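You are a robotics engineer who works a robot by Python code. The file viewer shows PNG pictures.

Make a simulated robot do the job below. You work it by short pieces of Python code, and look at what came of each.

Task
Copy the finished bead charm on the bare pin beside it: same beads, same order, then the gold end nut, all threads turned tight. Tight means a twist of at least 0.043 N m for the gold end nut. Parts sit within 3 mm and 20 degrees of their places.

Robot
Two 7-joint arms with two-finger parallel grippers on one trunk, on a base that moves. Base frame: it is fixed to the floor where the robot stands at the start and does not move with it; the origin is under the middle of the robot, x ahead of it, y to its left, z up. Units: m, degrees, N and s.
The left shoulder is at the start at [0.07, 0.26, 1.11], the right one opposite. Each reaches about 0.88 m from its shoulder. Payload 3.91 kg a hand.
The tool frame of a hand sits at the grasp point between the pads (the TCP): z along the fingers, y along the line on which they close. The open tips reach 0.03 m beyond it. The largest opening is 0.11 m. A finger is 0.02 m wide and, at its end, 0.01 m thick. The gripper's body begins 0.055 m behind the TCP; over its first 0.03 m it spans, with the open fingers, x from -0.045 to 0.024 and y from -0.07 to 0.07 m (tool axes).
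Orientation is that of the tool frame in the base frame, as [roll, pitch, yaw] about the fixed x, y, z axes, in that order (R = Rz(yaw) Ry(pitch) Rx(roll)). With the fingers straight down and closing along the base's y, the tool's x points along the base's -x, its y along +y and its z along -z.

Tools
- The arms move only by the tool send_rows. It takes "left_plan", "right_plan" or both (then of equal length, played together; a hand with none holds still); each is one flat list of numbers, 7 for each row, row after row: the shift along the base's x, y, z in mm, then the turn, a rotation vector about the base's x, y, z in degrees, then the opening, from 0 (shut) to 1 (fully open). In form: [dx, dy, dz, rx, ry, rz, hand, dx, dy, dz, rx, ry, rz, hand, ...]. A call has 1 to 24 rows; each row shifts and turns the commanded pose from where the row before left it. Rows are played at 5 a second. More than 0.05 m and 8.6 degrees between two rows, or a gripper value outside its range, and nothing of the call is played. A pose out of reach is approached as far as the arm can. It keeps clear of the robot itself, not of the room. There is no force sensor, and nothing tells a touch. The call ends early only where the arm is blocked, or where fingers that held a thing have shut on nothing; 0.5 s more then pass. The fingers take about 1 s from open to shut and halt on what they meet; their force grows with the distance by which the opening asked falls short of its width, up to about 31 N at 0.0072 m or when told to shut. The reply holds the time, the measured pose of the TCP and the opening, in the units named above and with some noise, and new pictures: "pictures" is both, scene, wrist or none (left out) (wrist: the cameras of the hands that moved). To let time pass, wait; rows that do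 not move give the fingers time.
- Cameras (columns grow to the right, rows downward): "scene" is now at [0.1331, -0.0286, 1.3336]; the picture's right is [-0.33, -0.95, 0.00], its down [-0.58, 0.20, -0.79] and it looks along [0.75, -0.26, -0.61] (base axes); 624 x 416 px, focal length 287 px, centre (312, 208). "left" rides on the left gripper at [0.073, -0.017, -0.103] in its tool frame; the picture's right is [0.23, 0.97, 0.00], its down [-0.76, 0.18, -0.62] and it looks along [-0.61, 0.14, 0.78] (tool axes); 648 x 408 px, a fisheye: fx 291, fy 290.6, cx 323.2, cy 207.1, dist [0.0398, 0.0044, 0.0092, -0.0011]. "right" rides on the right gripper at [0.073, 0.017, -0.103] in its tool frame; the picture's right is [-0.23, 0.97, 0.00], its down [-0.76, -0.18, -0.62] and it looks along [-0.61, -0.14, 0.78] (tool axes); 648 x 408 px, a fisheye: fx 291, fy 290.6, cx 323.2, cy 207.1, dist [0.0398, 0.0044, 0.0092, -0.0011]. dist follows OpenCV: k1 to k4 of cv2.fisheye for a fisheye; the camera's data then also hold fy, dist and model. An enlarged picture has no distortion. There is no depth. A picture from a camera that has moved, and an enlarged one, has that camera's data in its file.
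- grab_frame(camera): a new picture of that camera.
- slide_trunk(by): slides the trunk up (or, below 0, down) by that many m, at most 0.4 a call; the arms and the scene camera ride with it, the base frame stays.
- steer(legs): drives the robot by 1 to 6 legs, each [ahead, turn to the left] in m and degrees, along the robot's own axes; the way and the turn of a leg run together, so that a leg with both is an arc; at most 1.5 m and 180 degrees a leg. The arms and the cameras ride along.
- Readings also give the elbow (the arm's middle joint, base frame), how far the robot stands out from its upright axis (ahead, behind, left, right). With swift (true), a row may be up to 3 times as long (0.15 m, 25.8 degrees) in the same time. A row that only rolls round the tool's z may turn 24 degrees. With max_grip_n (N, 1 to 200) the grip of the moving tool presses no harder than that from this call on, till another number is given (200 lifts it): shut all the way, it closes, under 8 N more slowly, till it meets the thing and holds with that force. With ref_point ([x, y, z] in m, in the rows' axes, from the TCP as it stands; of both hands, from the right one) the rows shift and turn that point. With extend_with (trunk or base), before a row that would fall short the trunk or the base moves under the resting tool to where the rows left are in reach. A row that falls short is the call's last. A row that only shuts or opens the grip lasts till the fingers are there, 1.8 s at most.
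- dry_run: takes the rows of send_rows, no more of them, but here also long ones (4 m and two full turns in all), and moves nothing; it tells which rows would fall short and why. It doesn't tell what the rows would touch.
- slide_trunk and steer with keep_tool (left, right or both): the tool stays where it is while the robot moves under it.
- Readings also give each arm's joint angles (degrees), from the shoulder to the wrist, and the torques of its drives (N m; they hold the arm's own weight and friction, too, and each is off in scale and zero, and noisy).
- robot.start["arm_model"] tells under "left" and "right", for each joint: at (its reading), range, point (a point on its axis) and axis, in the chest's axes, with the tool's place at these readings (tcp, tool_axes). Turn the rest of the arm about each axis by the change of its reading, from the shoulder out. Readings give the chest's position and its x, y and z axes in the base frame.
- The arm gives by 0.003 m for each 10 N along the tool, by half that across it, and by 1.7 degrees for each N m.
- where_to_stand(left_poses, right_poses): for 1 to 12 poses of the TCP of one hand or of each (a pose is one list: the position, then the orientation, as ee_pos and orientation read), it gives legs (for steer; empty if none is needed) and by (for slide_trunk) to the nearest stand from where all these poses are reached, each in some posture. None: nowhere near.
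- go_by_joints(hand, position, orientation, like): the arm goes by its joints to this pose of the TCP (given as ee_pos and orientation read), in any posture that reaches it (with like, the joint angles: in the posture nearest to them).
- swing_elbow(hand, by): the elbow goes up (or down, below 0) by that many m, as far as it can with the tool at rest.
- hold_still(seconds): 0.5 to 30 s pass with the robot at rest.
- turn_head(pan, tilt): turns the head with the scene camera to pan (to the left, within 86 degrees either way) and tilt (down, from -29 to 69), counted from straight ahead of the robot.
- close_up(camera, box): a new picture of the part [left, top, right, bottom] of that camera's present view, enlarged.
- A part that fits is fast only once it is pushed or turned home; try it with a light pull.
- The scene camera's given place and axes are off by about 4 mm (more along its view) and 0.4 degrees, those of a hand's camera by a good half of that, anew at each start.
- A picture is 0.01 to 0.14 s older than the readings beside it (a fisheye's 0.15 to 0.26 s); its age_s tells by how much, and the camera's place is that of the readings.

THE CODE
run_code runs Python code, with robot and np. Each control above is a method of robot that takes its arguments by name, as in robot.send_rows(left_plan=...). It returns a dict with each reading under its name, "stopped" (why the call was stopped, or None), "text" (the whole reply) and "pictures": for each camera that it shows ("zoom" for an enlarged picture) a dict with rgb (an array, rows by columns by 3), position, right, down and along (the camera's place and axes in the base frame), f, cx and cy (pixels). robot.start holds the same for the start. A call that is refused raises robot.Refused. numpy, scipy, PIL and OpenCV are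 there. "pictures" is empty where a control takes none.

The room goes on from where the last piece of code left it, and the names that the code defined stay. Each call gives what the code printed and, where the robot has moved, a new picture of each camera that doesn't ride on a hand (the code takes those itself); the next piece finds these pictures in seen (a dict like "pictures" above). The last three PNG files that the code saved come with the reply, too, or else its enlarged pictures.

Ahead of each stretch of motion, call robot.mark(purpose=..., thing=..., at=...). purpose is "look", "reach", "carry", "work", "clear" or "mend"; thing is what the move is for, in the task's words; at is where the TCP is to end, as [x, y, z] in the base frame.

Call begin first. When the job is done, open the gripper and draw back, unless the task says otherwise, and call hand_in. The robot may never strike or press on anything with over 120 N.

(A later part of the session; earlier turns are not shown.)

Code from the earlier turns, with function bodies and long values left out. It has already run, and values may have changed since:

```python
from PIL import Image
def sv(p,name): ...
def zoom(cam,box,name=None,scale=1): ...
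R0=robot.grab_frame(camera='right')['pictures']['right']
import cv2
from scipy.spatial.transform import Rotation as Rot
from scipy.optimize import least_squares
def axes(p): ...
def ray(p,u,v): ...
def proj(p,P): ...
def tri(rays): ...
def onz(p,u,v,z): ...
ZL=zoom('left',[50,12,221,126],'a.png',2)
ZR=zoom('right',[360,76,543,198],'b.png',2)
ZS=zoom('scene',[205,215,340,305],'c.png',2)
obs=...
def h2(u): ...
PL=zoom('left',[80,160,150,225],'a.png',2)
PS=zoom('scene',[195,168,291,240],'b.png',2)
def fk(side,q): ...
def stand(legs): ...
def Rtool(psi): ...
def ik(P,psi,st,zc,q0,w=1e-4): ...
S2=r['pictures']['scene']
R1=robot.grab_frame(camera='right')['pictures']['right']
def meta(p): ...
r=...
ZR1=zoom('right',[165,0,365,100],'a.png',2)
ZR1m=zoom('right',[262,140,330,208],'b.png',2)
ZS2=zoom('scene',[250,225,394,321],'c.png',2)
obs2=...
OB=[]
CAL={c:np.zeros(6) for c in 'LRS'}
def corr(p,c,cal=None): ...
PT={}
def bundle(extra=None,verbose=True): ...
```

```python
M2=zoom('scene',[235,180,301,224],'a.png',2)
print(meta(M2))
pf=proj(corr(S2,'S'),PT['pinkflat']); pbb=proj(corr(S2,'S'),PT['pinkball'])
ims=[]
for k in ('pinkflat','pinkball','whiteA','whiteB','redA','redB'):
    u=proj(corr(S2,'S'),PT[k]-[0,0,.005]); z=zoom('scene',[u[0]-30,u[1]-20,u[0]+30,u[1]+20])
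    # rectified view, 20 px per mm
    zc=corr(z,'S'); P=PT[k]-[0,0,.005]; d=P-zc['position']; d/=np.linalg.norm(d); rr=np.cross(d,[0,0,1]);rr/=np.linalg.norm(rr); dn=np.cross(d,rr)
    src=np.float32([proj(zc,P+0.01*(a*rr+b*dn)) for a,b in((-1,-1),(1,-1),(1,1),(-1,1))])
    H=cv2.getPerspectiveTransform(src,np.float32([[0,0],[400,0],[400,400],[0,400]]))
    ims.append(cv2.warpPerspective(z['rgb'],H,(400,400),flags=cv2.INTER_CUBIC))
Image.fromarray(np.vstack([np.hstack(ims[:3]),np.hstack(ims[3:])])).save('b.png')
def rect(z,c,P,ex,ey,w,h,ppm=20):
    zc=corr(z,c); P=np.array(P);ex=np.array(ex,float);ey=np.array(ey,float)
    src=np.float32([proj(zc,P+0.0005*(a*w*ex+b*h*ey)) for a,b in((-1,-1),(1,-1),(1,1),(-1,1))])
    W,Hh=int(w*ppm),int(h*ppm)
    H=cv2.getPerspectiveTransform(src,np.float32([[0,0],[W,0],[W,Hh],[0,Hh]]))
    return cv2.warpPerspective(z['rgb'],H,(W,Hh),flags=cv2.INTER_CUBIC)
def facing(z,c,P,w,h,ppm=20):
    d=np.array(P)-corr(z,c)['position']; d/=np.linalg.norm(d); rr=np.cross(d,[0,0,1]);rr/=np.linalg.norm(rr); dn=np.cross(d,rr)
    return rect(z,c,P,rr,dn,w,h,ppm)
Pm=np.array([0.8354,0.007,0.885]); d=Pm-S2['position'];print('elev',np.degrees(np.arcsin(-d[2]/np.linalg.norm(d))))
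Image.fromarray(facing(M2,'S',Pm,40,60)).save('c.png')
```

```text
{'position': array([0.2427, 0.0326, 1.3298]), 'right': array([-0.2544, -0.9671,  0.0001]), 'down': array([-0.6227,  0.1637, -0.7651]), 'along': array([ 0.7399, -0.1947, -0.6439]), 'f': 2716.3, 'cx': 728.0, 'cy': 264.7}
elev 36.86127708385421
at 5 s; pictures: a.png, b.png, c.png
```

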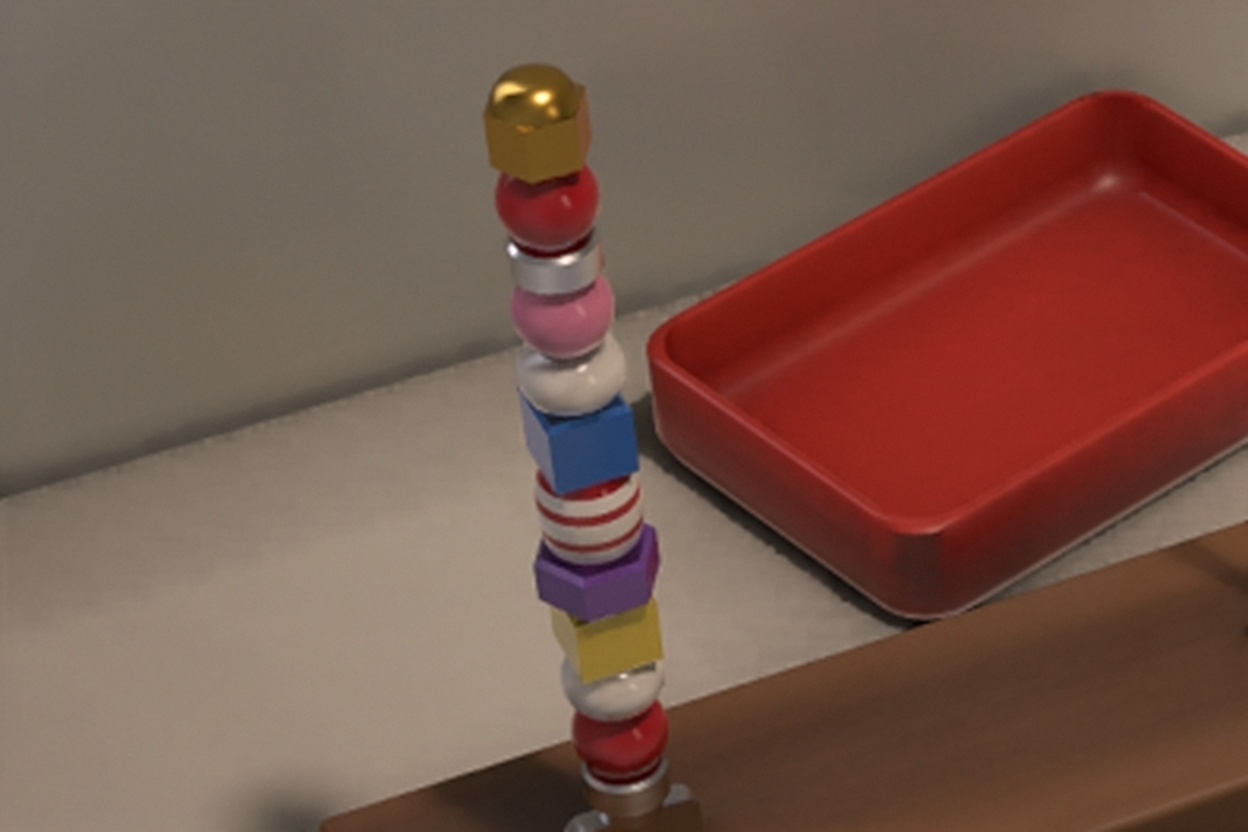

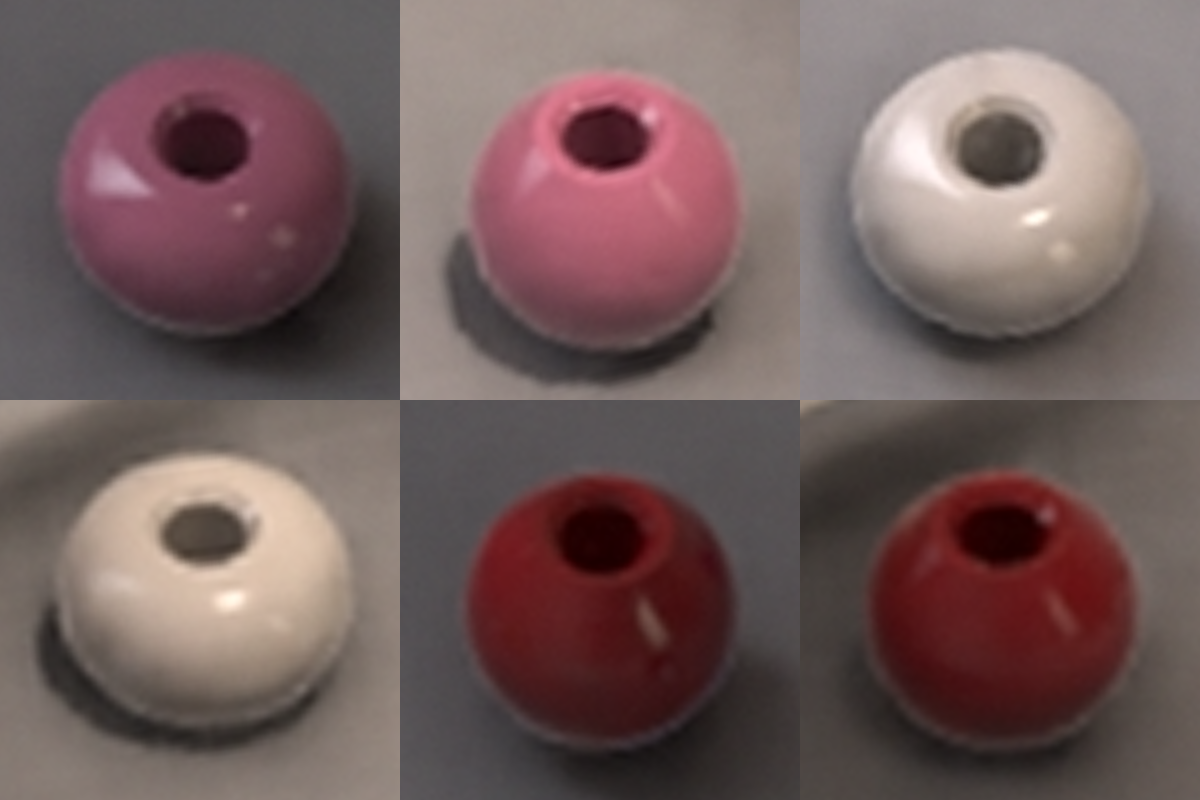

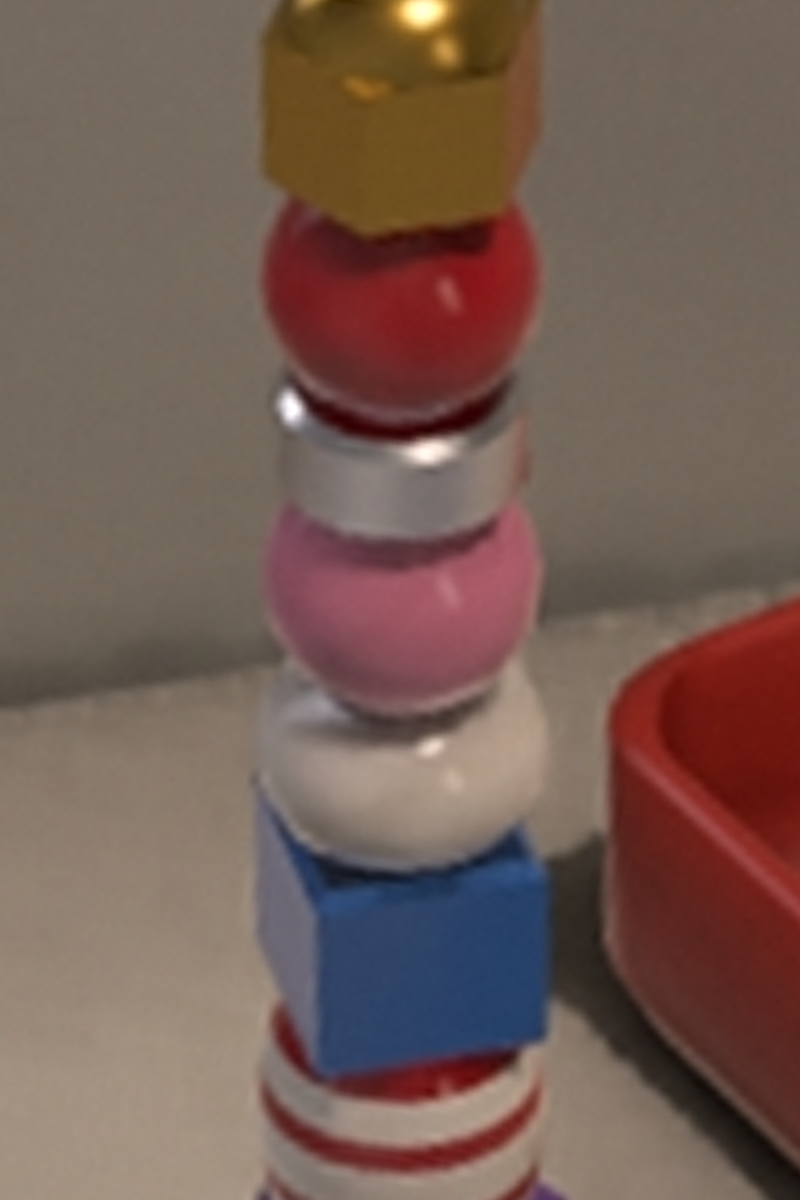

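```python
ph,th=np.radians(13.1),np.radians(38.5)
al=np.array([-np.sin(th)*np.cos(ph),-np.sin(th)*np.sin(ph),np.cos(th)]);ri=np.array([-np.sin(ph),np.cos(ph),0]);MA=np.array([ri,np.cross(al,ri),al]);MP=np.array([.073,.017,-.103])
def toolpose(p):
    R=axes(p).T@MA; return np.array(p['position'])-R@MP,R
def psi_of(R): return np.degrees(np.arctan2(-R[1,0],-R[0,0]))
for p in (R0,R1):
    T,R=toolpose(p);print(T,psi_of(R),np.degrees(R[:2,2]))
FR_a=zoom('right',[190,155,260,225],'a.png',2)
FR_b=zoom('right',[410,110,480,180],'b.png',2)
FS=zoom('scene',[205,110,310,180],'c.png',2)
```

```text
[ 0.4759 -0.2946  1.1245] -0.13344333839742395 [-0.0369 -0.0724]
[0.6756 0.0043 1.1247] 29.230434590024018 [-0.0316 -0.0306]
at 5 s; pictures: a.png, b.png, c.png
```

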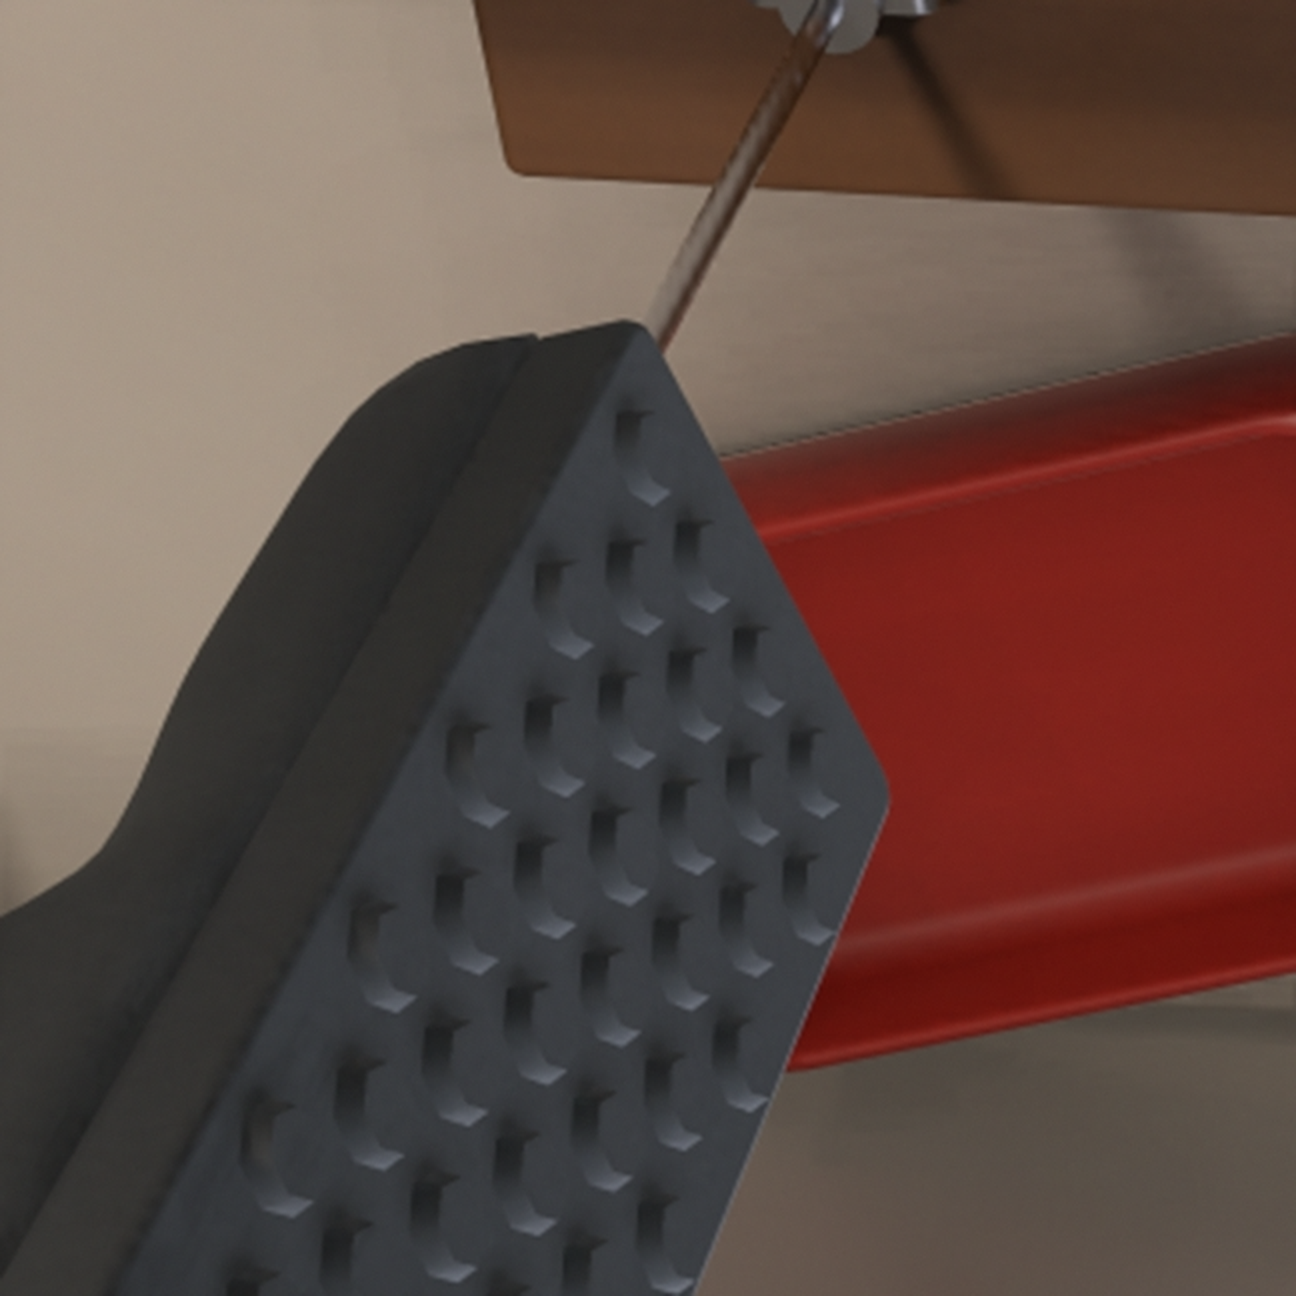

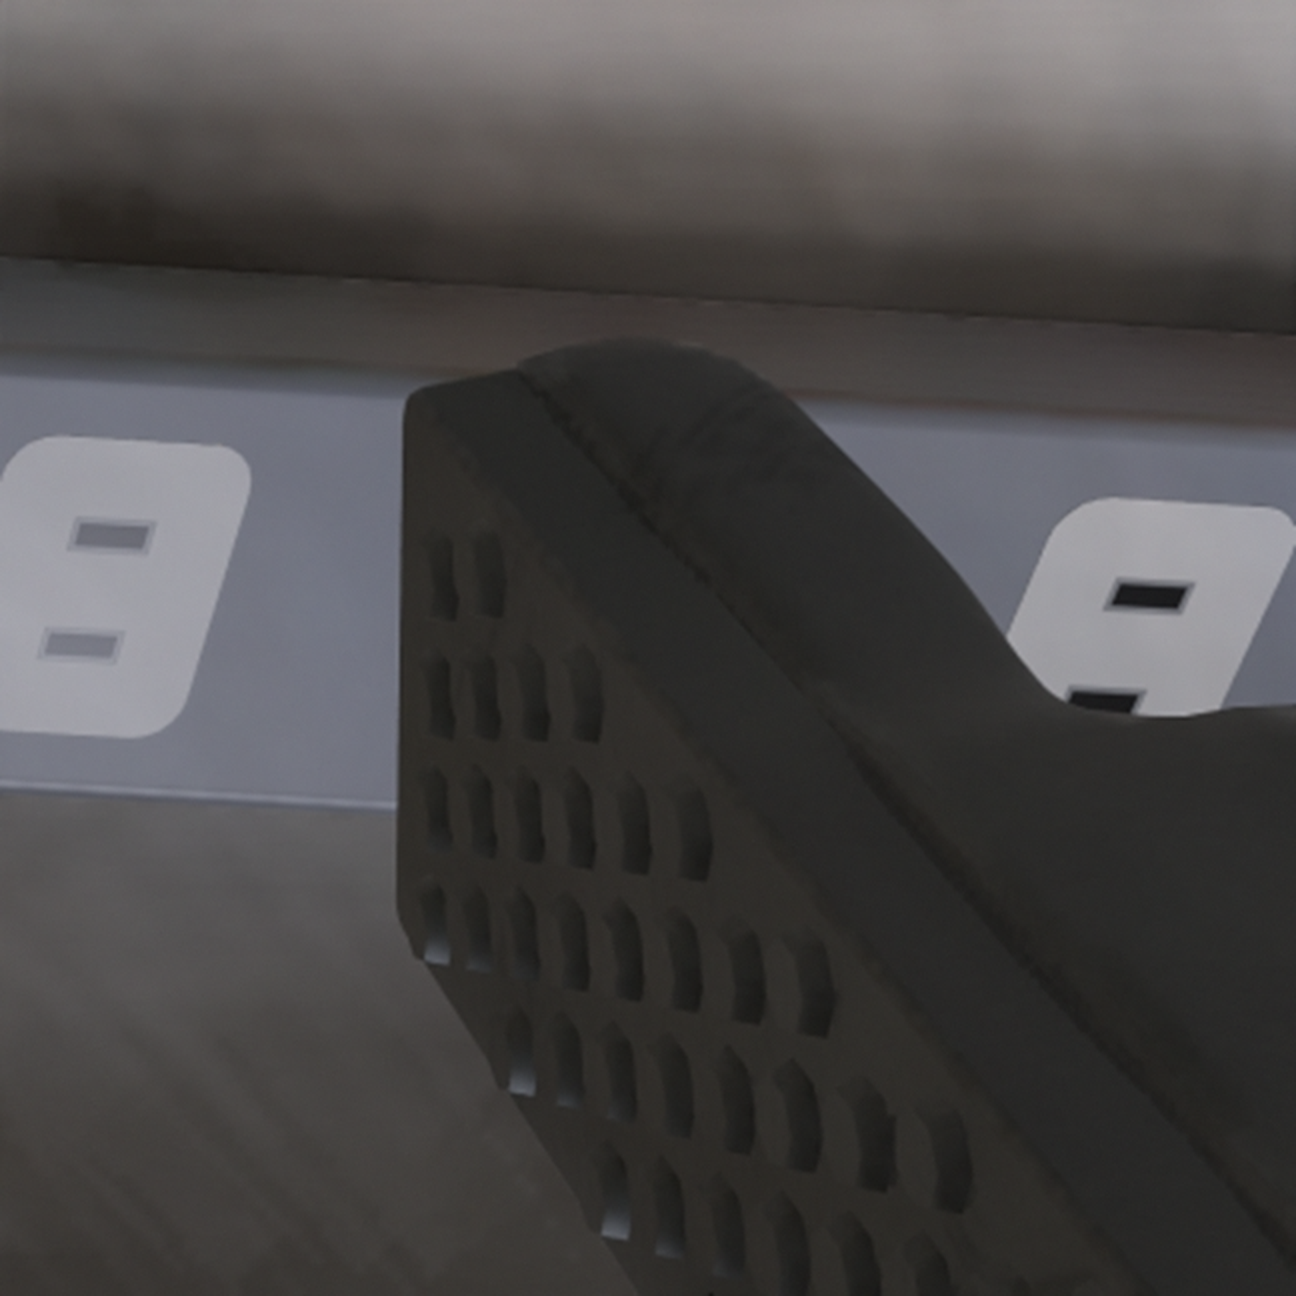

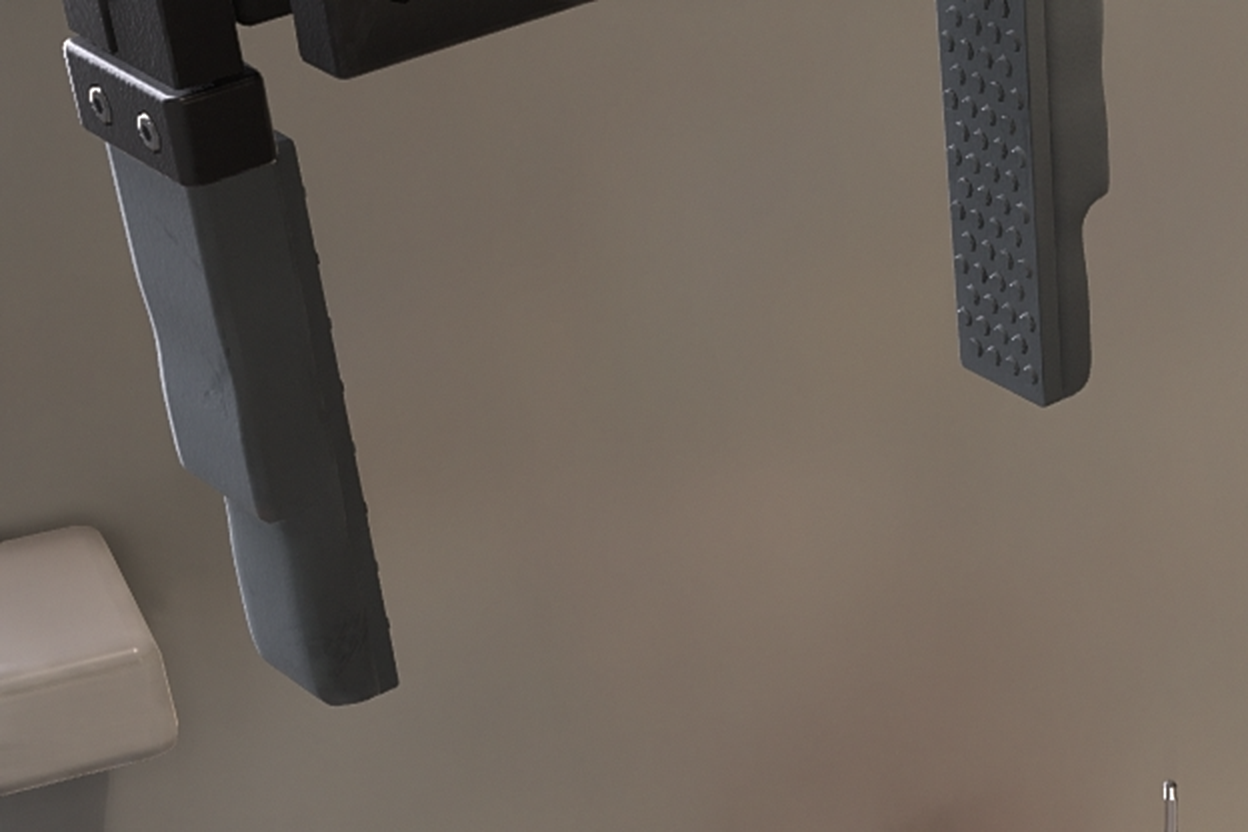

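```python
for k,a,pa,b in (('f_rn',(637,317),FR_a,(1044,408)),('f_rf',(893,793),FR_a,(961,364)),('f_ln',(404,393),FR_b,(399,686)),('f_lf',(397,915),FR_b,None)):
    OB.append(('R',pa,k,h2(a),2.0))
    if b: OB.append(('S',FS,k,h2(b),0.8))
OB.append(('S',FS,'tip',h2((1169.5,782)),0.8))
T1,Rt1=toolpose(R1); PT['f_lf']=T1+Rt1@[-.01,.055,.03]
def extra(E,P):
    g={k:Rt1.T@(P['f_'+k]-T1*1000) for k in('rn','rf','ln','lf')}
    m=sum(g.values())/4
    out=[m[0]/.4,m[1]/.4,(g['rn'][0]-g['ln'][0])/.2,(g['rf'][0]-g['lf'][0])/.2,(g['rn'][1]-g['rf'][1])/.1,(g['ln'][1]-g['lf'][1])/.1]+[(g[k][2]-m[2])/.1 for k in g]+[(g['ln'][1]-g['rn'][1]-111)/1.]
    return out
bundle(extra)
for k in('rn','rf','ln','lf'): print(k,Rt1.T@(PT['f_'+k]-T1)*1000)
```

```text
L [-0.44  1.79 -1.99 -0.15 -0.09 -0.09] [0.87 1.38 1.5  0.12 0.12 0.09]
R [-1.95 -1.54  2.7  -0.11 -0.12  0.18] [0.43 1.05 1.39 0.09 0.09 0.04]
S [ 0.29 -0.45 -3.02  0.26 -0.33  0.07] [0.71 1.42 1.25 0.09 0.08 0.05]
bc_bot [ 0.8397 -0.1457  0.7589] [1.22 0.99 2.11]
bc_top [ 0.8398 -0.1456  0.787 ] [1.2  0.96 2.06]
black [ 0.6603 -0.0475  0.774 ] [0.71 0.6  1.76]
blue [ 0.7134 -0.0653  0.7739] [0.8  0.66 1.82]
f_lf [0.657  0.0574 1.0947] [0.4  0.42 1.67]
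f_ln [0.6404 0.0481 1.0948] [0.4  0.4  1.66]
f_rf [ 0.7113 -0.0393  1.0948] [0.45 0.41 1.67]
f_rn [ 0.6945 -0.0487  1.0948] [0.43 0.41 1.67]
green [ 0.6896 -0.1977  0.7735] [0.79 0.73 1.75]
pinbase [ 0.8574 -0.1015  0.7995] [1.34 0.96 2.11]
pinkball [ 0.6487 -0.2224  0.7739] [0.77 0.71 1.71]
pinkflat [ 0.6246 -0.1026  0.7706] [0.7  0.61 1.72]
purple [ 0.6827 -0.0991  0.7698] [0.76 0.67 1.79]
redA [ 0.6983 -0.0234  0.7742] [0.75 0.6  1.8 ]
redB [ 0.7472 -0.163   0.7739] [0.86 0.75 1.8 ]
silverA [ 0.7363 -0.1053  0.7681] [0.85 0.72 1.85]
silverB [ 0.6146 -0.1782  0.7679] [0.73 0.66 1.7 ]
stripe [ 0.627  -0.0209  0.7758] [0.67 0.55 1.75]
tip [ 0.8571 -0.1016  0.9163] [1.24 0.75 1.89]
whiteA [0.6054 0.0139 0.7704] [0.65 0.52 1.76]
whiteB [ 0.7556 -0.2008  0.7707] [0.88 0.79 1.81]
yellow [0.6893 0.0272 0.7737] [0.73 0.56 1.82]
rms 0.4838737149234766 []
rn [  9.3807 -55.4103  29.968 ]
rf [ -9.8282 -55.3953  29.9435]
ln [ 9.3288 55.4938 29.9697]
lf [-9.7167 55.4882 29.9826]
at 5 s; pictures: none, as the robot has not moved
```

```python
PSI=12.6
def now():
    p=robot.grab_frame(camera='right')['pictures']['right']; return toolpose(p)
GRIP=[1.0]
def plan(wps,psi=None,grip=None,v=38,w=7.5,nmin=2,rad=0.03,gspan=(0,.7),rspan=(0,1),start=None):
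    T,R=start or now()
    pts=[T]+[np.array(p,float) for p in wps]
    dense=[pts[0]]
    for i in range(1,len(pts)-1):
        a,b,c=pts[i-1],pts[i],pts[i+1]; la,lc=np.linalg.norm(a-b),np.linalg.norm(c-b)
        p0=b+(a-b)/la*min(rad,la*.5); p1=b+(c-b)/lc*min(rad,lc*.5)
        dense+=[(1-t)**2*p0+2*t*(1-t)*b+t*t*p1 for t in np.linspace(0,1,12)]
    dense=np.array(dense+[pts[-1]]); s=np.r_[0,np.cumsum(np.linalg.norm(np.diff(dense,axis=0),axis=1)+1e-12)]
    if psi is None: dpsi=0; tilt=np.zeros(3)
    else:
        p0=psi_of(R); p0=p0+360 if p0<-60 else p0
        dpsi=psi-p0; tilt=Rot.from_matrix(Rtool(p0)@R.T).as_rotvec()
    def ease(t,a=.25):
        t=np.clip(t,0,1); vm=1/(1-a)
        return np.where(t<a,vm*t*t/(2*a),np.where(t>1-a,1-vm*(1-t)**2/(2*a),vm*(t-a/2)))
    for n in range(nmin,80):
        t=np.linspace(0,1,n+1); u=ease(t); ur=ease((t-rspan[0])/(rspan[1]-rspan[0]),.15)
        P=np.array([np.interp(u*s[-1],s,dense[:,k]) for k in range(3)]).T
        d=np.diff(P,axis=0)*1000
        if np.linalg.norm(d,axis=1).max()<=v and np.abs(np.diff(ur)*dpsi).max()<=w: break
    Rs=[Rot.from_euler('z',dpsi*x,degrees=True)*Rot.from_rotvec(tilt*x) for x in ur]
    g1=GRIP[0] if grip is None else grip
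    rows=[]
    for i in range(n):
        g=GRIP[0]+(g1-GRIP[0])*np.clip((t[i+1]-gspan[0])/(gspan[1]-gspan[0]),0,1)
        rows.append([*d[i],*np.degrees((Rs[i+1]*Rs[i].inv()).as_rotvec()),g])
    return np.array(rows)
LOG=[]
def send(rows,**kw):
    rows=np.array(rows,float).reshape(-1,7); assert len(rows)<=24,len(rows)
    r=robot.send_rows(right_plan=[float(x) for x in rows.ravel()],**kw); GRIP[0]=rows[-1,6]
    T,R=now(); LOG.append((rows,r,T,R))
    print('rows',len(rows),'stop',r['stopped'],'t',r['clock'],'T',T,'psi %.2f'%psi_of(R),'tilt',np.degrees(R[:2,2]).round(2),'ee',r['right_ee_pos'],'gap',r['right_finger_gap'],'\n   q',r['right_joint angles'],'tq',r['right_joint torques'],'chest z',r['chest position'][2])
    return r
def go(wps,psi=None,grip=None,kw={},**k):
    r=send(plan(wps,psi,grip,**k),**kw); print('   err mm',((LOG[-1][2]-wps[-1])*1000).round(2)); return r
def zat(cam,P,half,name=None,scale=2):
    c={'right':'R','left':'L','scene':'S'}[cam]
    p=robot.grab_frame(camera=cam)['pictures'][cam]; u=proj(corr(p,c),P)
    hx=half*1.5 if cam=='scene' else half
    Hh,W=p['rgb'].shape[:2]
    return zoom(cam,[float(max(0,u[0]-hx)),float(max(0,u[1]-half)),float(min(W,u[0]+hx)),float(min(Hh,u[1]+half))],name,scale)
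# block direction
zc=corr(ZR1,'R'); e=onz(zc,*h2((1048,1252)),PT['bc_top'][2])-onz(zc,*h2((451,1225)),PT['bc_top'][2]); print(np.degrees(np.arctan2(e[1],e[0]))-90)
e=onz(zc,*h2((1048,1220)),PT['bc_bot'][2])-onz(zc,*h2((477,1189)),PT['bc_bot'][2]); print(np.degrees(np.arctan2(e[1],e[0]))-90)
ZF=0.7618
tg=np.r_[PT['silverA'][:2],ZF+0.03+0.03]
rows=plan([tg+[0,0,.05],tg],PSI,0.22)
print(robot.dry_run(right_plan=[float(x) for x in rows.ravel()])['text'])
robot.mark(purpose='reach',thing='silver spacer bead',at=[float(x) for x in tg-[0,0,.029]])
r=send(rows); print(LOG[-1][2]-tg)
A1=zat('right',PT['silverA']+[0,0,.008],55,'a.png')
F1=robot.grab_frame(camera='right')['pictures']['right'];Image.fromarray(F1['rgb']).resize((1296,816),Image.LANCZOS).save('b.png')
print(proj(corr(A1,'R'),PT['silverA'])*2)
```

```text
13.155360343362688
12.649861276932697
every row is in reach
rows 12 stop None t 8.0 T [ 0.7345 -0.1067  0.8222] psi 12.56 tilt [-0.17  0.05] ee [0.7347, -0.1066, 0.823] gap 0.0238 
   q [109.7, 55.2, -125.8, 107.1, -68.3, 5.3, 156.2] tq [11.78, -3.5, 9.02, -1.26, 0.03, 0.18, 0.11] chest z 1.109
[-0.0018 -0.0014  0.0004]
[640.1822 604.6776]
at 8 s; pictures: scene, a.png, b.png
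```

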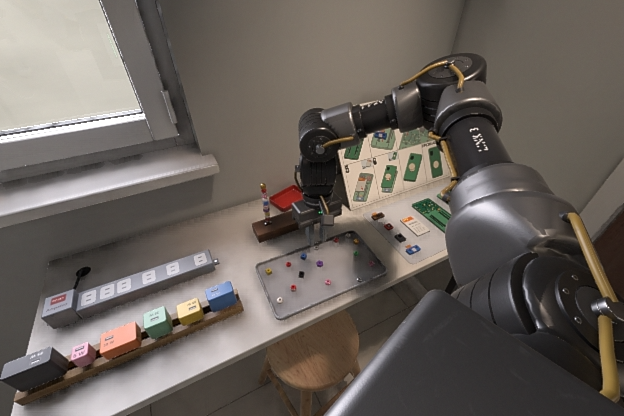

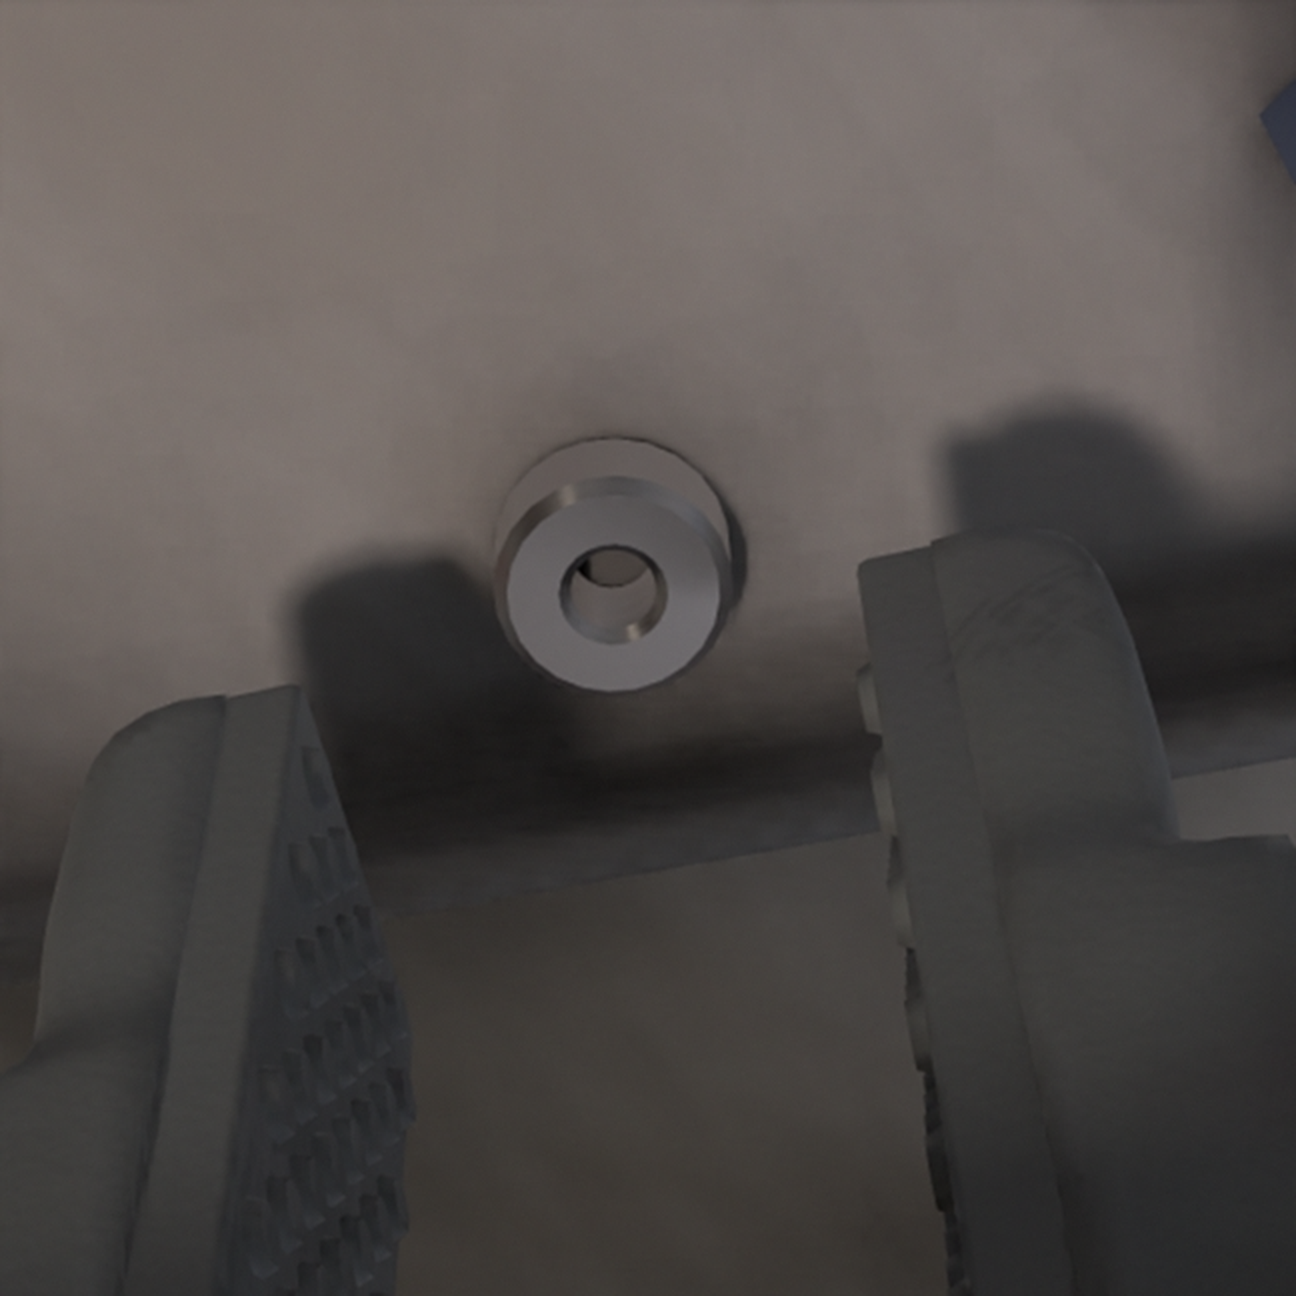

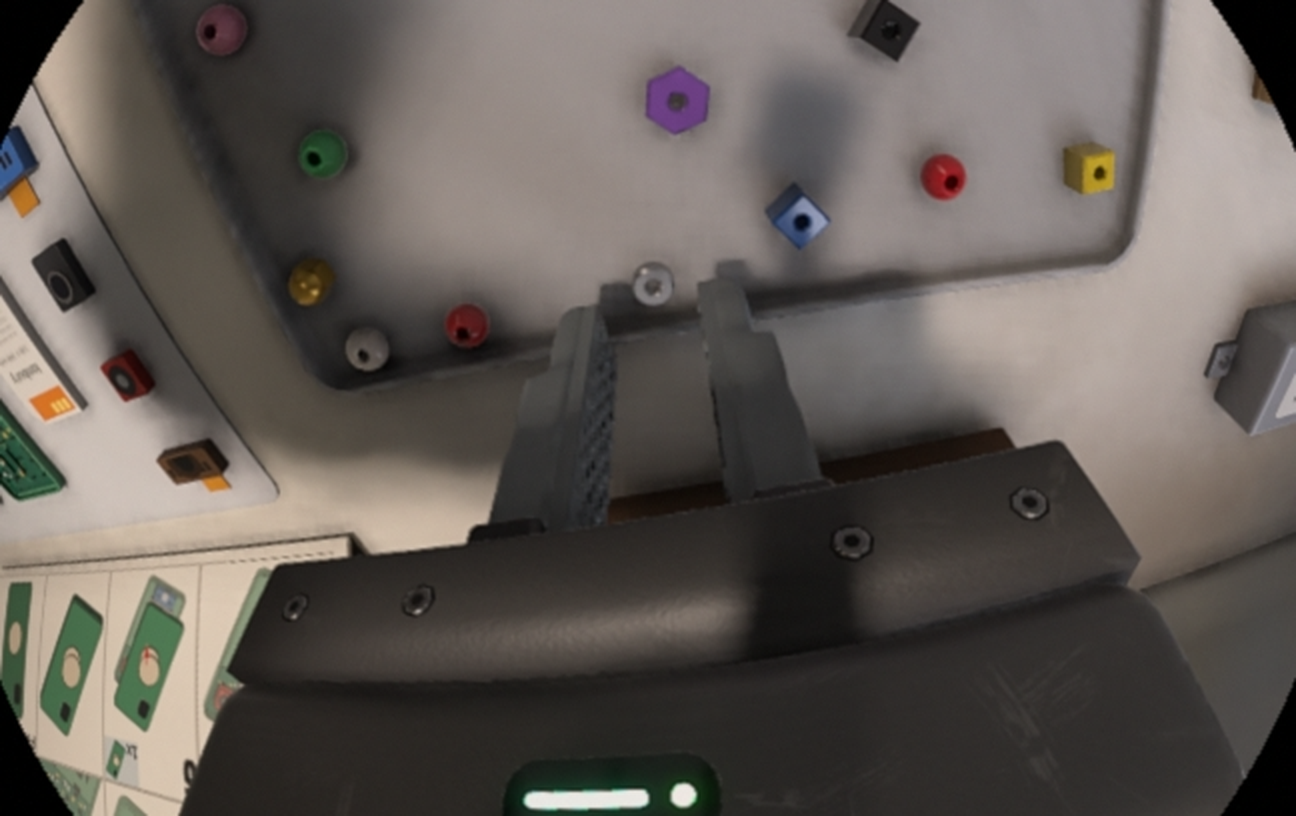

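```python
def topview(z,c,P,size=20,ppm=20,label=None):
    # picture right = base -y, picture down = base -x
    im=rect(z,c,P,[0,-1,0],[-1,0,0],size,size,ppm).astype(float)
    im=np.clip(255*(im/np.percentile(im,99.5))**.8,0,255).astype(np.uint8).copy()
    m=int(size*ppm/2)
    cv2.drawMarker(im,(m,m),(0,255,0),cv2.MARKER_CROSS,10,1)
    if label: cv2.putText(im,label,(3,15),0,.5,(0,255,255),1)
    return im
def montage(ims,nc,name):
    ims=list(ims)
    while len(ims)%nc: ims.append(np.zeros_like(ims[0]))
    Image.fromarray(np.vstack([np.hstack(ims[i:i+nc]) for i in range(0,len(ims),nc)])).save(name)
def circfit(z,c,P,r0,dr=0.5,search=2.5):
    ppm=20;size=2*(r0+search+dr+1); im=rect(z,c,P,[0,-1,0],[-1,0,0],size,size,ppm).astype(np.float32)
    im=cv2.GaussianBlur(im,(0,0),1.5); gx=cv2.Sobel(im,-1,1,0);gy=cv2.Sobel(im,-1,0,1); m=im.shape[0]/2; sc=im.shape[0]/size
    an=np.linspace(0,2*np.pi,72,endpoint=False);cs,sn=np.cos(an),np.sin(an)
    def score(C):
        X=(m+sc*(C[:,0:1]+C[:,2:3]*cs)).astype(np.float32);Y=(m+sc*(C[:,1:2]+C[:,2:3]*sn)).astype(np.float32)
        g=cv2.remap(gx,X,Y,cv2.INTER_LINEAR)*cs[:,None]+cv2.remap(gy,X,Y,cv2.INTER_LINEAR)*sn[:,None]
        return np.sqrt(np.linalg.norm(g,axis=2)).mean(1)
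    g=np.arange(-search,search+.01,.125);C=np.array(np.meshgrid(g,g,r0+np.arange(-dr,dr+.01,.1))).reshape(3,-1).T
    b=C[np.concatenate([score(C[i:i+20000]) for i in range(0,len(C),20000)]).argmax()]
    g=np.arange(-.14,.141,.02);C=b+np.array(np.meshgrid(g,g,g)).reshape(3,-1).T;b=C[score(C).argmax()]
    return np.array(P)+[-b[1]*1e-3,-b[0]*1e-3,0],b[2]
def survey(keys,name='a.png',r0=2.5,dr=.4,search=2.5):
    out={};ims=[]
    for k in keys:
        z=zat('right',PT[k],40); Q,r=circfit(z,'R',PT[k],r0,dr,search); out[k]=(z,Q)
        im=topview(z,'R',Q,label=k); cv2.circle(im,(200,200),int(r*20),(0,255,0),1); ims.append(im); print(k,((Q-PT[k])*1000).round(2),round(r,2))
    montage(ims,3,name); return out
sv1=survey(['silverA','purple','blue','redA','yellow','black','green','pinkball','redB','whiteB'])
FS1=zat('scene',PT['silverA']+[0,0,.015],30,'b.png')
T2,Rt2=now()
for s in (1,-1): print(proj(corr(FS1,'S'),T2+Rt2@[.0094,s*.0124,.03])*2+.5, proj(corr(A1,'R'),T2+Rt2@[.0094,s*.0124,.03])*2+.5)
print(proj(corr(FS1,'S'),PT['silverA'])*2+.5, meta(FS1))
```

```text
silverA [-0.6  -1.44  0.  ] 2.82
purple [-0.96 -1.21  0.  ] 2.2
blue [-0.54 -1.13  0.  ] 2.82
redA [-0.14 -1.44  0.  ] 2.18
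yellow [-0.42 -1.19  0.  ] 2.18
black [-0.35 -1.15  0.  ] 2.2
green [-1.4  -1.37  0.  ] 2.2
pinkball [-1.57 -0.9   0.  ] 2.18
redB [-0.89 -1.52  0.  ] 2.2
whiteB [-1.14 -1.84  0.  ] 2.18
[598.7165 444.7507] [850.6684 562.8436]
[717.6024 399.313 ] [302.7097 681.3214]
[624.291  471.1695] {'position': array([0.2425, 0.0322, 1.3291]), 'right': array([-0.2546, -0.967 , -0.0001]), 'down': array([-0.6225,  0.164 , -0.7653]), 'along': array([ 0.7401, -0.1948, -0.6437]), 'f': 1991.9, 'cx': 281.5, 'cy': -36.7}
at 8 s; pictures: a.png, b.png
```

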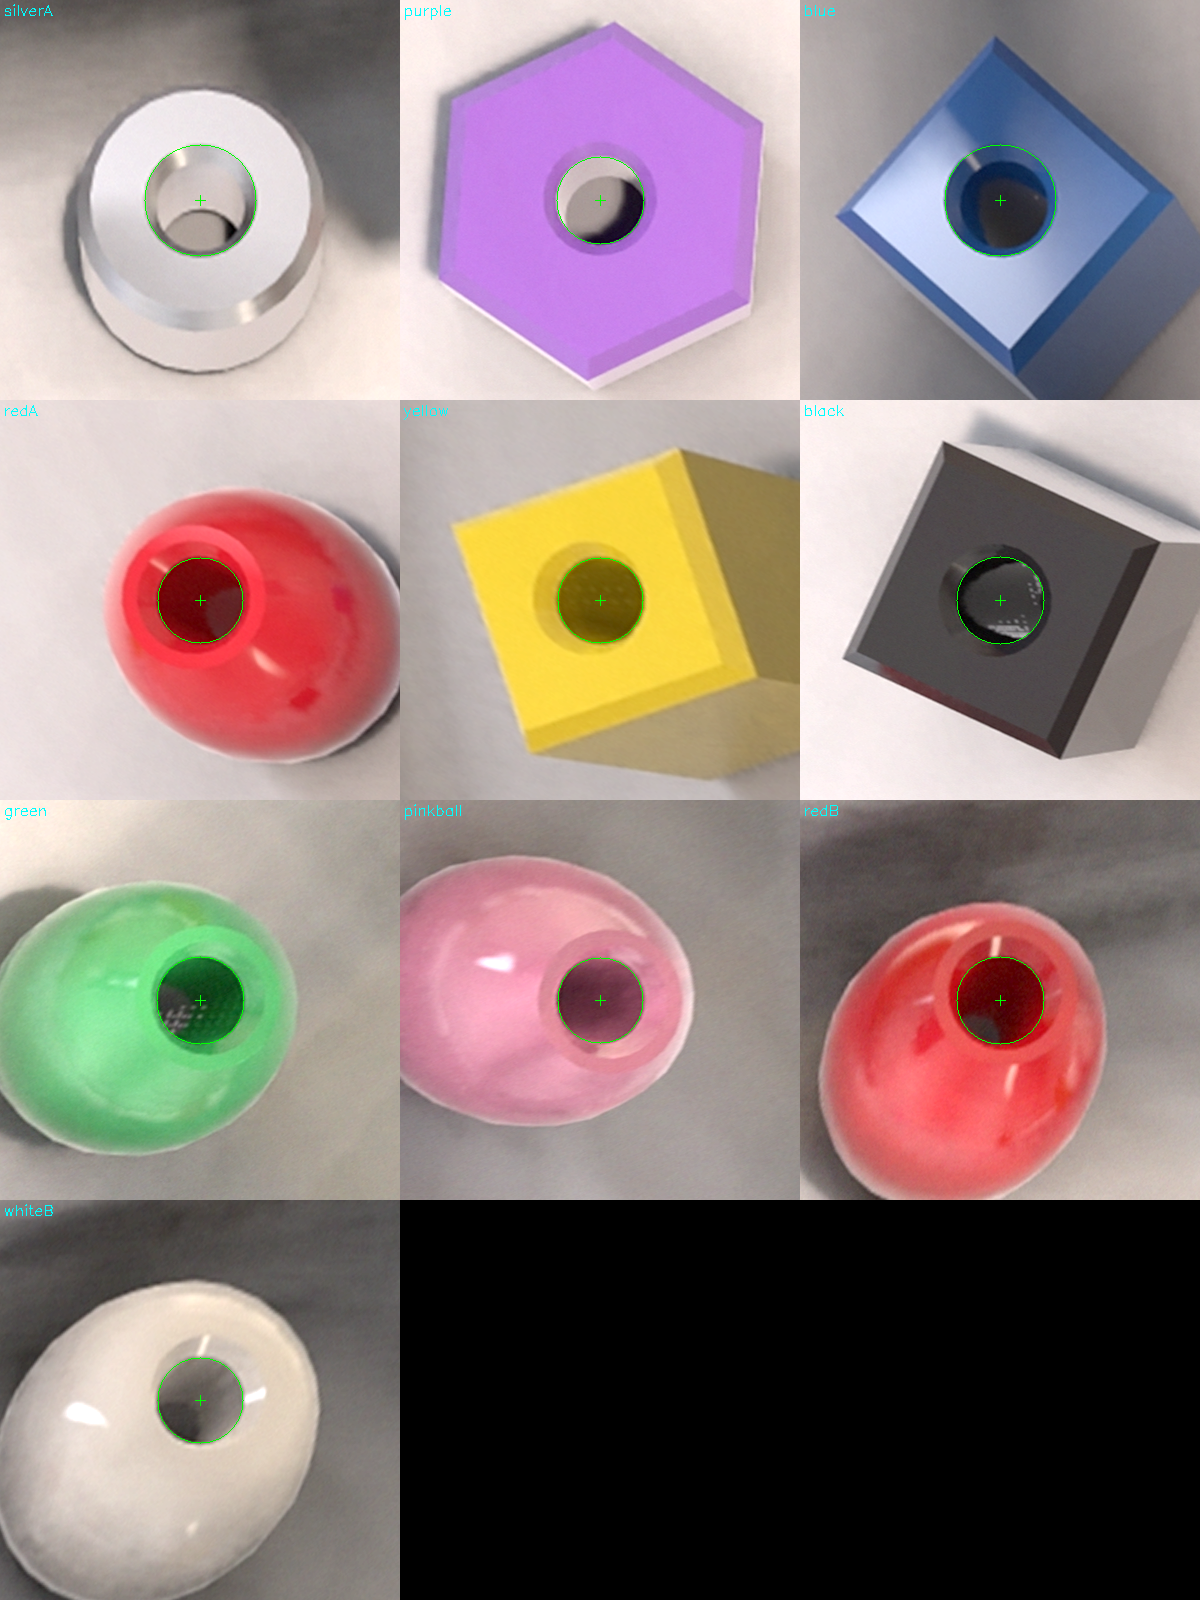

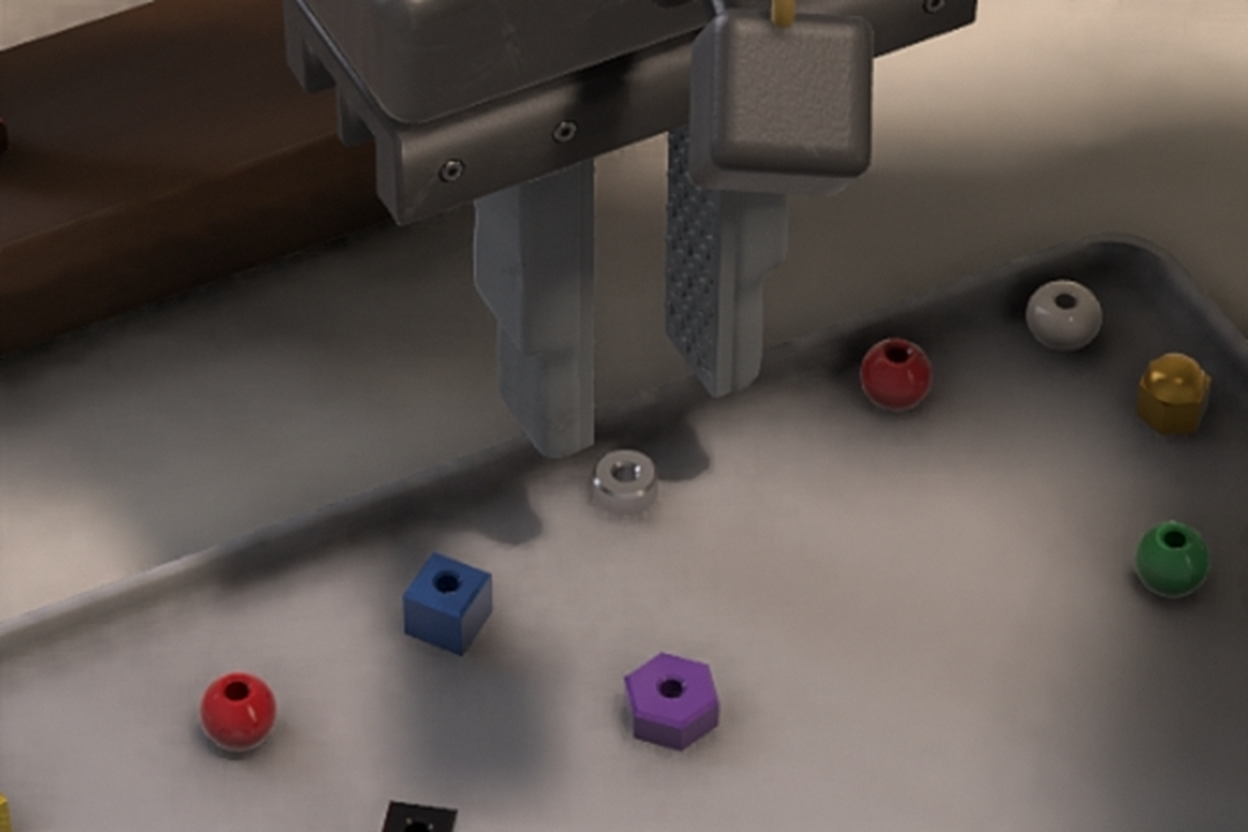

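```python
for k,(z,Q) in sv1.items():
    if k in('silverA','blue'):
        u=proj(corr(z,'R'),Q); Q=onz(corr(z,'R'),*u,Q[2]+.0006)-[0,0,.0006]
    OB.append(('R',z,k,tuple(proj(corr(z,'R'),Q)),2.0))
for k,u in dict(silverA=(626,473),blue=(447,583),purple=(671.5,688.5),redA=(236.5,691),green=(1174,540),redB=(897.5,354.5),whiteB=(1066,302)).items(): OB.append(('S',FS1,k,h2(u),.5))
bundle(extra)
for k in('rn','rf','ln','lf'): print(k,Rt1.T@(PT['f_'+k]-T1)*1000)
for k,(z,Q) in sv1.items():
    o=[o for o in OB if o[1] is z][0]; print(k,((onz(corr(z,'R'),*o[3],PT[k][2])-PT[k])*1000).round(2))
for a,b in (((859,562),(594,443)),((300,684),(717,397))):
    P,e=tri([ray(corr(A1,'R'),*h2(a)),ray(corr(FS1,'S'),*h2(b))]); print(Rt2.T@(P-T2)*1000,e)
```

```text
L [ 0.89  2.19 -2.11 -0.05 -0.32 -0.  ] [0.84 1.33 1.46 0.11 0.11 0.08]
R [-1.06 -1.52  2.04  0.03 -0.29  0.2 ] [0.42 1.02 1.29 0.02 0.02 0.03]
S [-1.22  0.6  -4.78  0.31 -0.13  0.04] [0.52 1.29 1.14 0.07 0.04 0.03]
bc_bot [ 0.8378 -0.1467  0.7597] [0.85 0.71 1.97]
bc_top [ 0.8379 -0.1466  0.7877] [0.84 0.7  1.92]
black [ 0.6591 -0.0481  0.774 ] [0.31 0.39 1.63]
blue [ 0.7119 -0.0662  0.7741] [0.36 0.41 1.66]
f_lf [0.6564 0.0579 1.0946] [0.32 0.45 1.59]
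f_ln [0.6398 0.0486 1.0947] [0.31 0.43 1.58]
f_rf [ 0.7108 -0.0392  1.0947] [0.4  0.45 1.59]
f_rn [ 0.694  -0.0487  1.0947] [0.37 0.46 1.58]
green [ 0.6873 -0.1982  0.7746] [0.37 0.45 1.64]
pinbase [ 0.8558 -0.1026  0.7999] [1.07 0.76 1.97]
pinkball [ 0.6465 -0.2228  0.775 ] [0.35 0.44 1.62]
pinkflat [ 0.6229 -0.1032  0.7711] [0.35 0.41 1.62]
purple [ 0.681  -0.0999  0.7702] [0.34 0.41 1.65]
redA [ 0.6973 -0.0242  0.7739] [0.35 0.4  1.65]
redB [ 0.7452 -0.1639  0.7747] [0.44 0.46 1.69]
silverA [ 0.7348 -0.1064  0.7683] [0.42 0.43 1.7 ]
silverB [ 0.6127 -0.1787  0.7688] [0.36 0.43 1.61]
stripe [ 0.6256 -0.0215  0.776 ] [0.34 0.39 1.63]
tip [ 0.8555 -0.1023  0.9169] [0.97 0.62 1.77]
whiteA [0.6041 0.0134 0.7704] [0.33 0.38 1.63]
whiteB [ 0.7533 -0.2016  0.7717] [0.46 0.48 1.69]
yellow [0.6882 0.0265 0.7736] [0.33 0.41 1.64]
rms 0.6807236800493328 [('R', 'black', array([-1.1,  2.6]))]
rn [  9.7782 -55.1389  30.0843]
rf [ -9.4793 -55.1295  30.0616]
ln [ 9.662  56.1874 30.0758]
lf [-9.4243 56.1698 30.0916]
silverA [-0.03 -0.04  0.  ]
purple [-0.01  0.07  0.  ]
blue [0.04 0.02 0.  ]
redA [0.39 0.11 0.  ]
yellow [0.25 0.23 0.  ]
black [0.16 0.15 0.  ]
green [-0.21 -0.03  0.  ]
pinkball [-0.34  0.37  0.  ]
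redB [-0.05 -0.15  0.  ]
whiteB [-0.13 -0.32  0.  ]
[10.789  13.2125 28.4779] [0.0003167568266824918, 0.0003167568266824661]
[ 10.7974 -12.147   28.6262] [0.0005611141769655834, 0.0005611141769656501]
at 8 s; pictures: none, as the robot has not moved
```

```python
ZF=0.7628
ex=np.array([np.cos(np.radians(PSI)),np.sin(np.radians(PSI)),0]);ey=np.array([-ex[1],ex[0],0])
# rim height: outer top edge of far rim seen in two views
for z in (0.766,0.768,0.770,0.772,0.774):
    print(z,(onz(corr(A1,'R'),*h2((620,878)),z)-PT['silverA'])@ex*1000,(onz(corr(FS1,'S'),*h2((100,591)),z)-PT['silverA'])@ex*1000)
C=np.array([0.685,-0.098,0.770])
im=rect(ZR1,'R',C,-ey,-ex,300,180,4.2); im=np.clip(im*1.5,0,255).astype(np.uint8)
Image.fromarray(im).save('a.png')
```

```text
0.766 18.234782588770607 20.54862628367445
0.768 17.069280676950736 18.873743803033012
0.77 15.903778765130868 17.19886132239158
0.772 14.738276853310893 15.523978841750028
0.774 13.572774941491025 13.849096361108481
at 8 s; pictures: a.png
```

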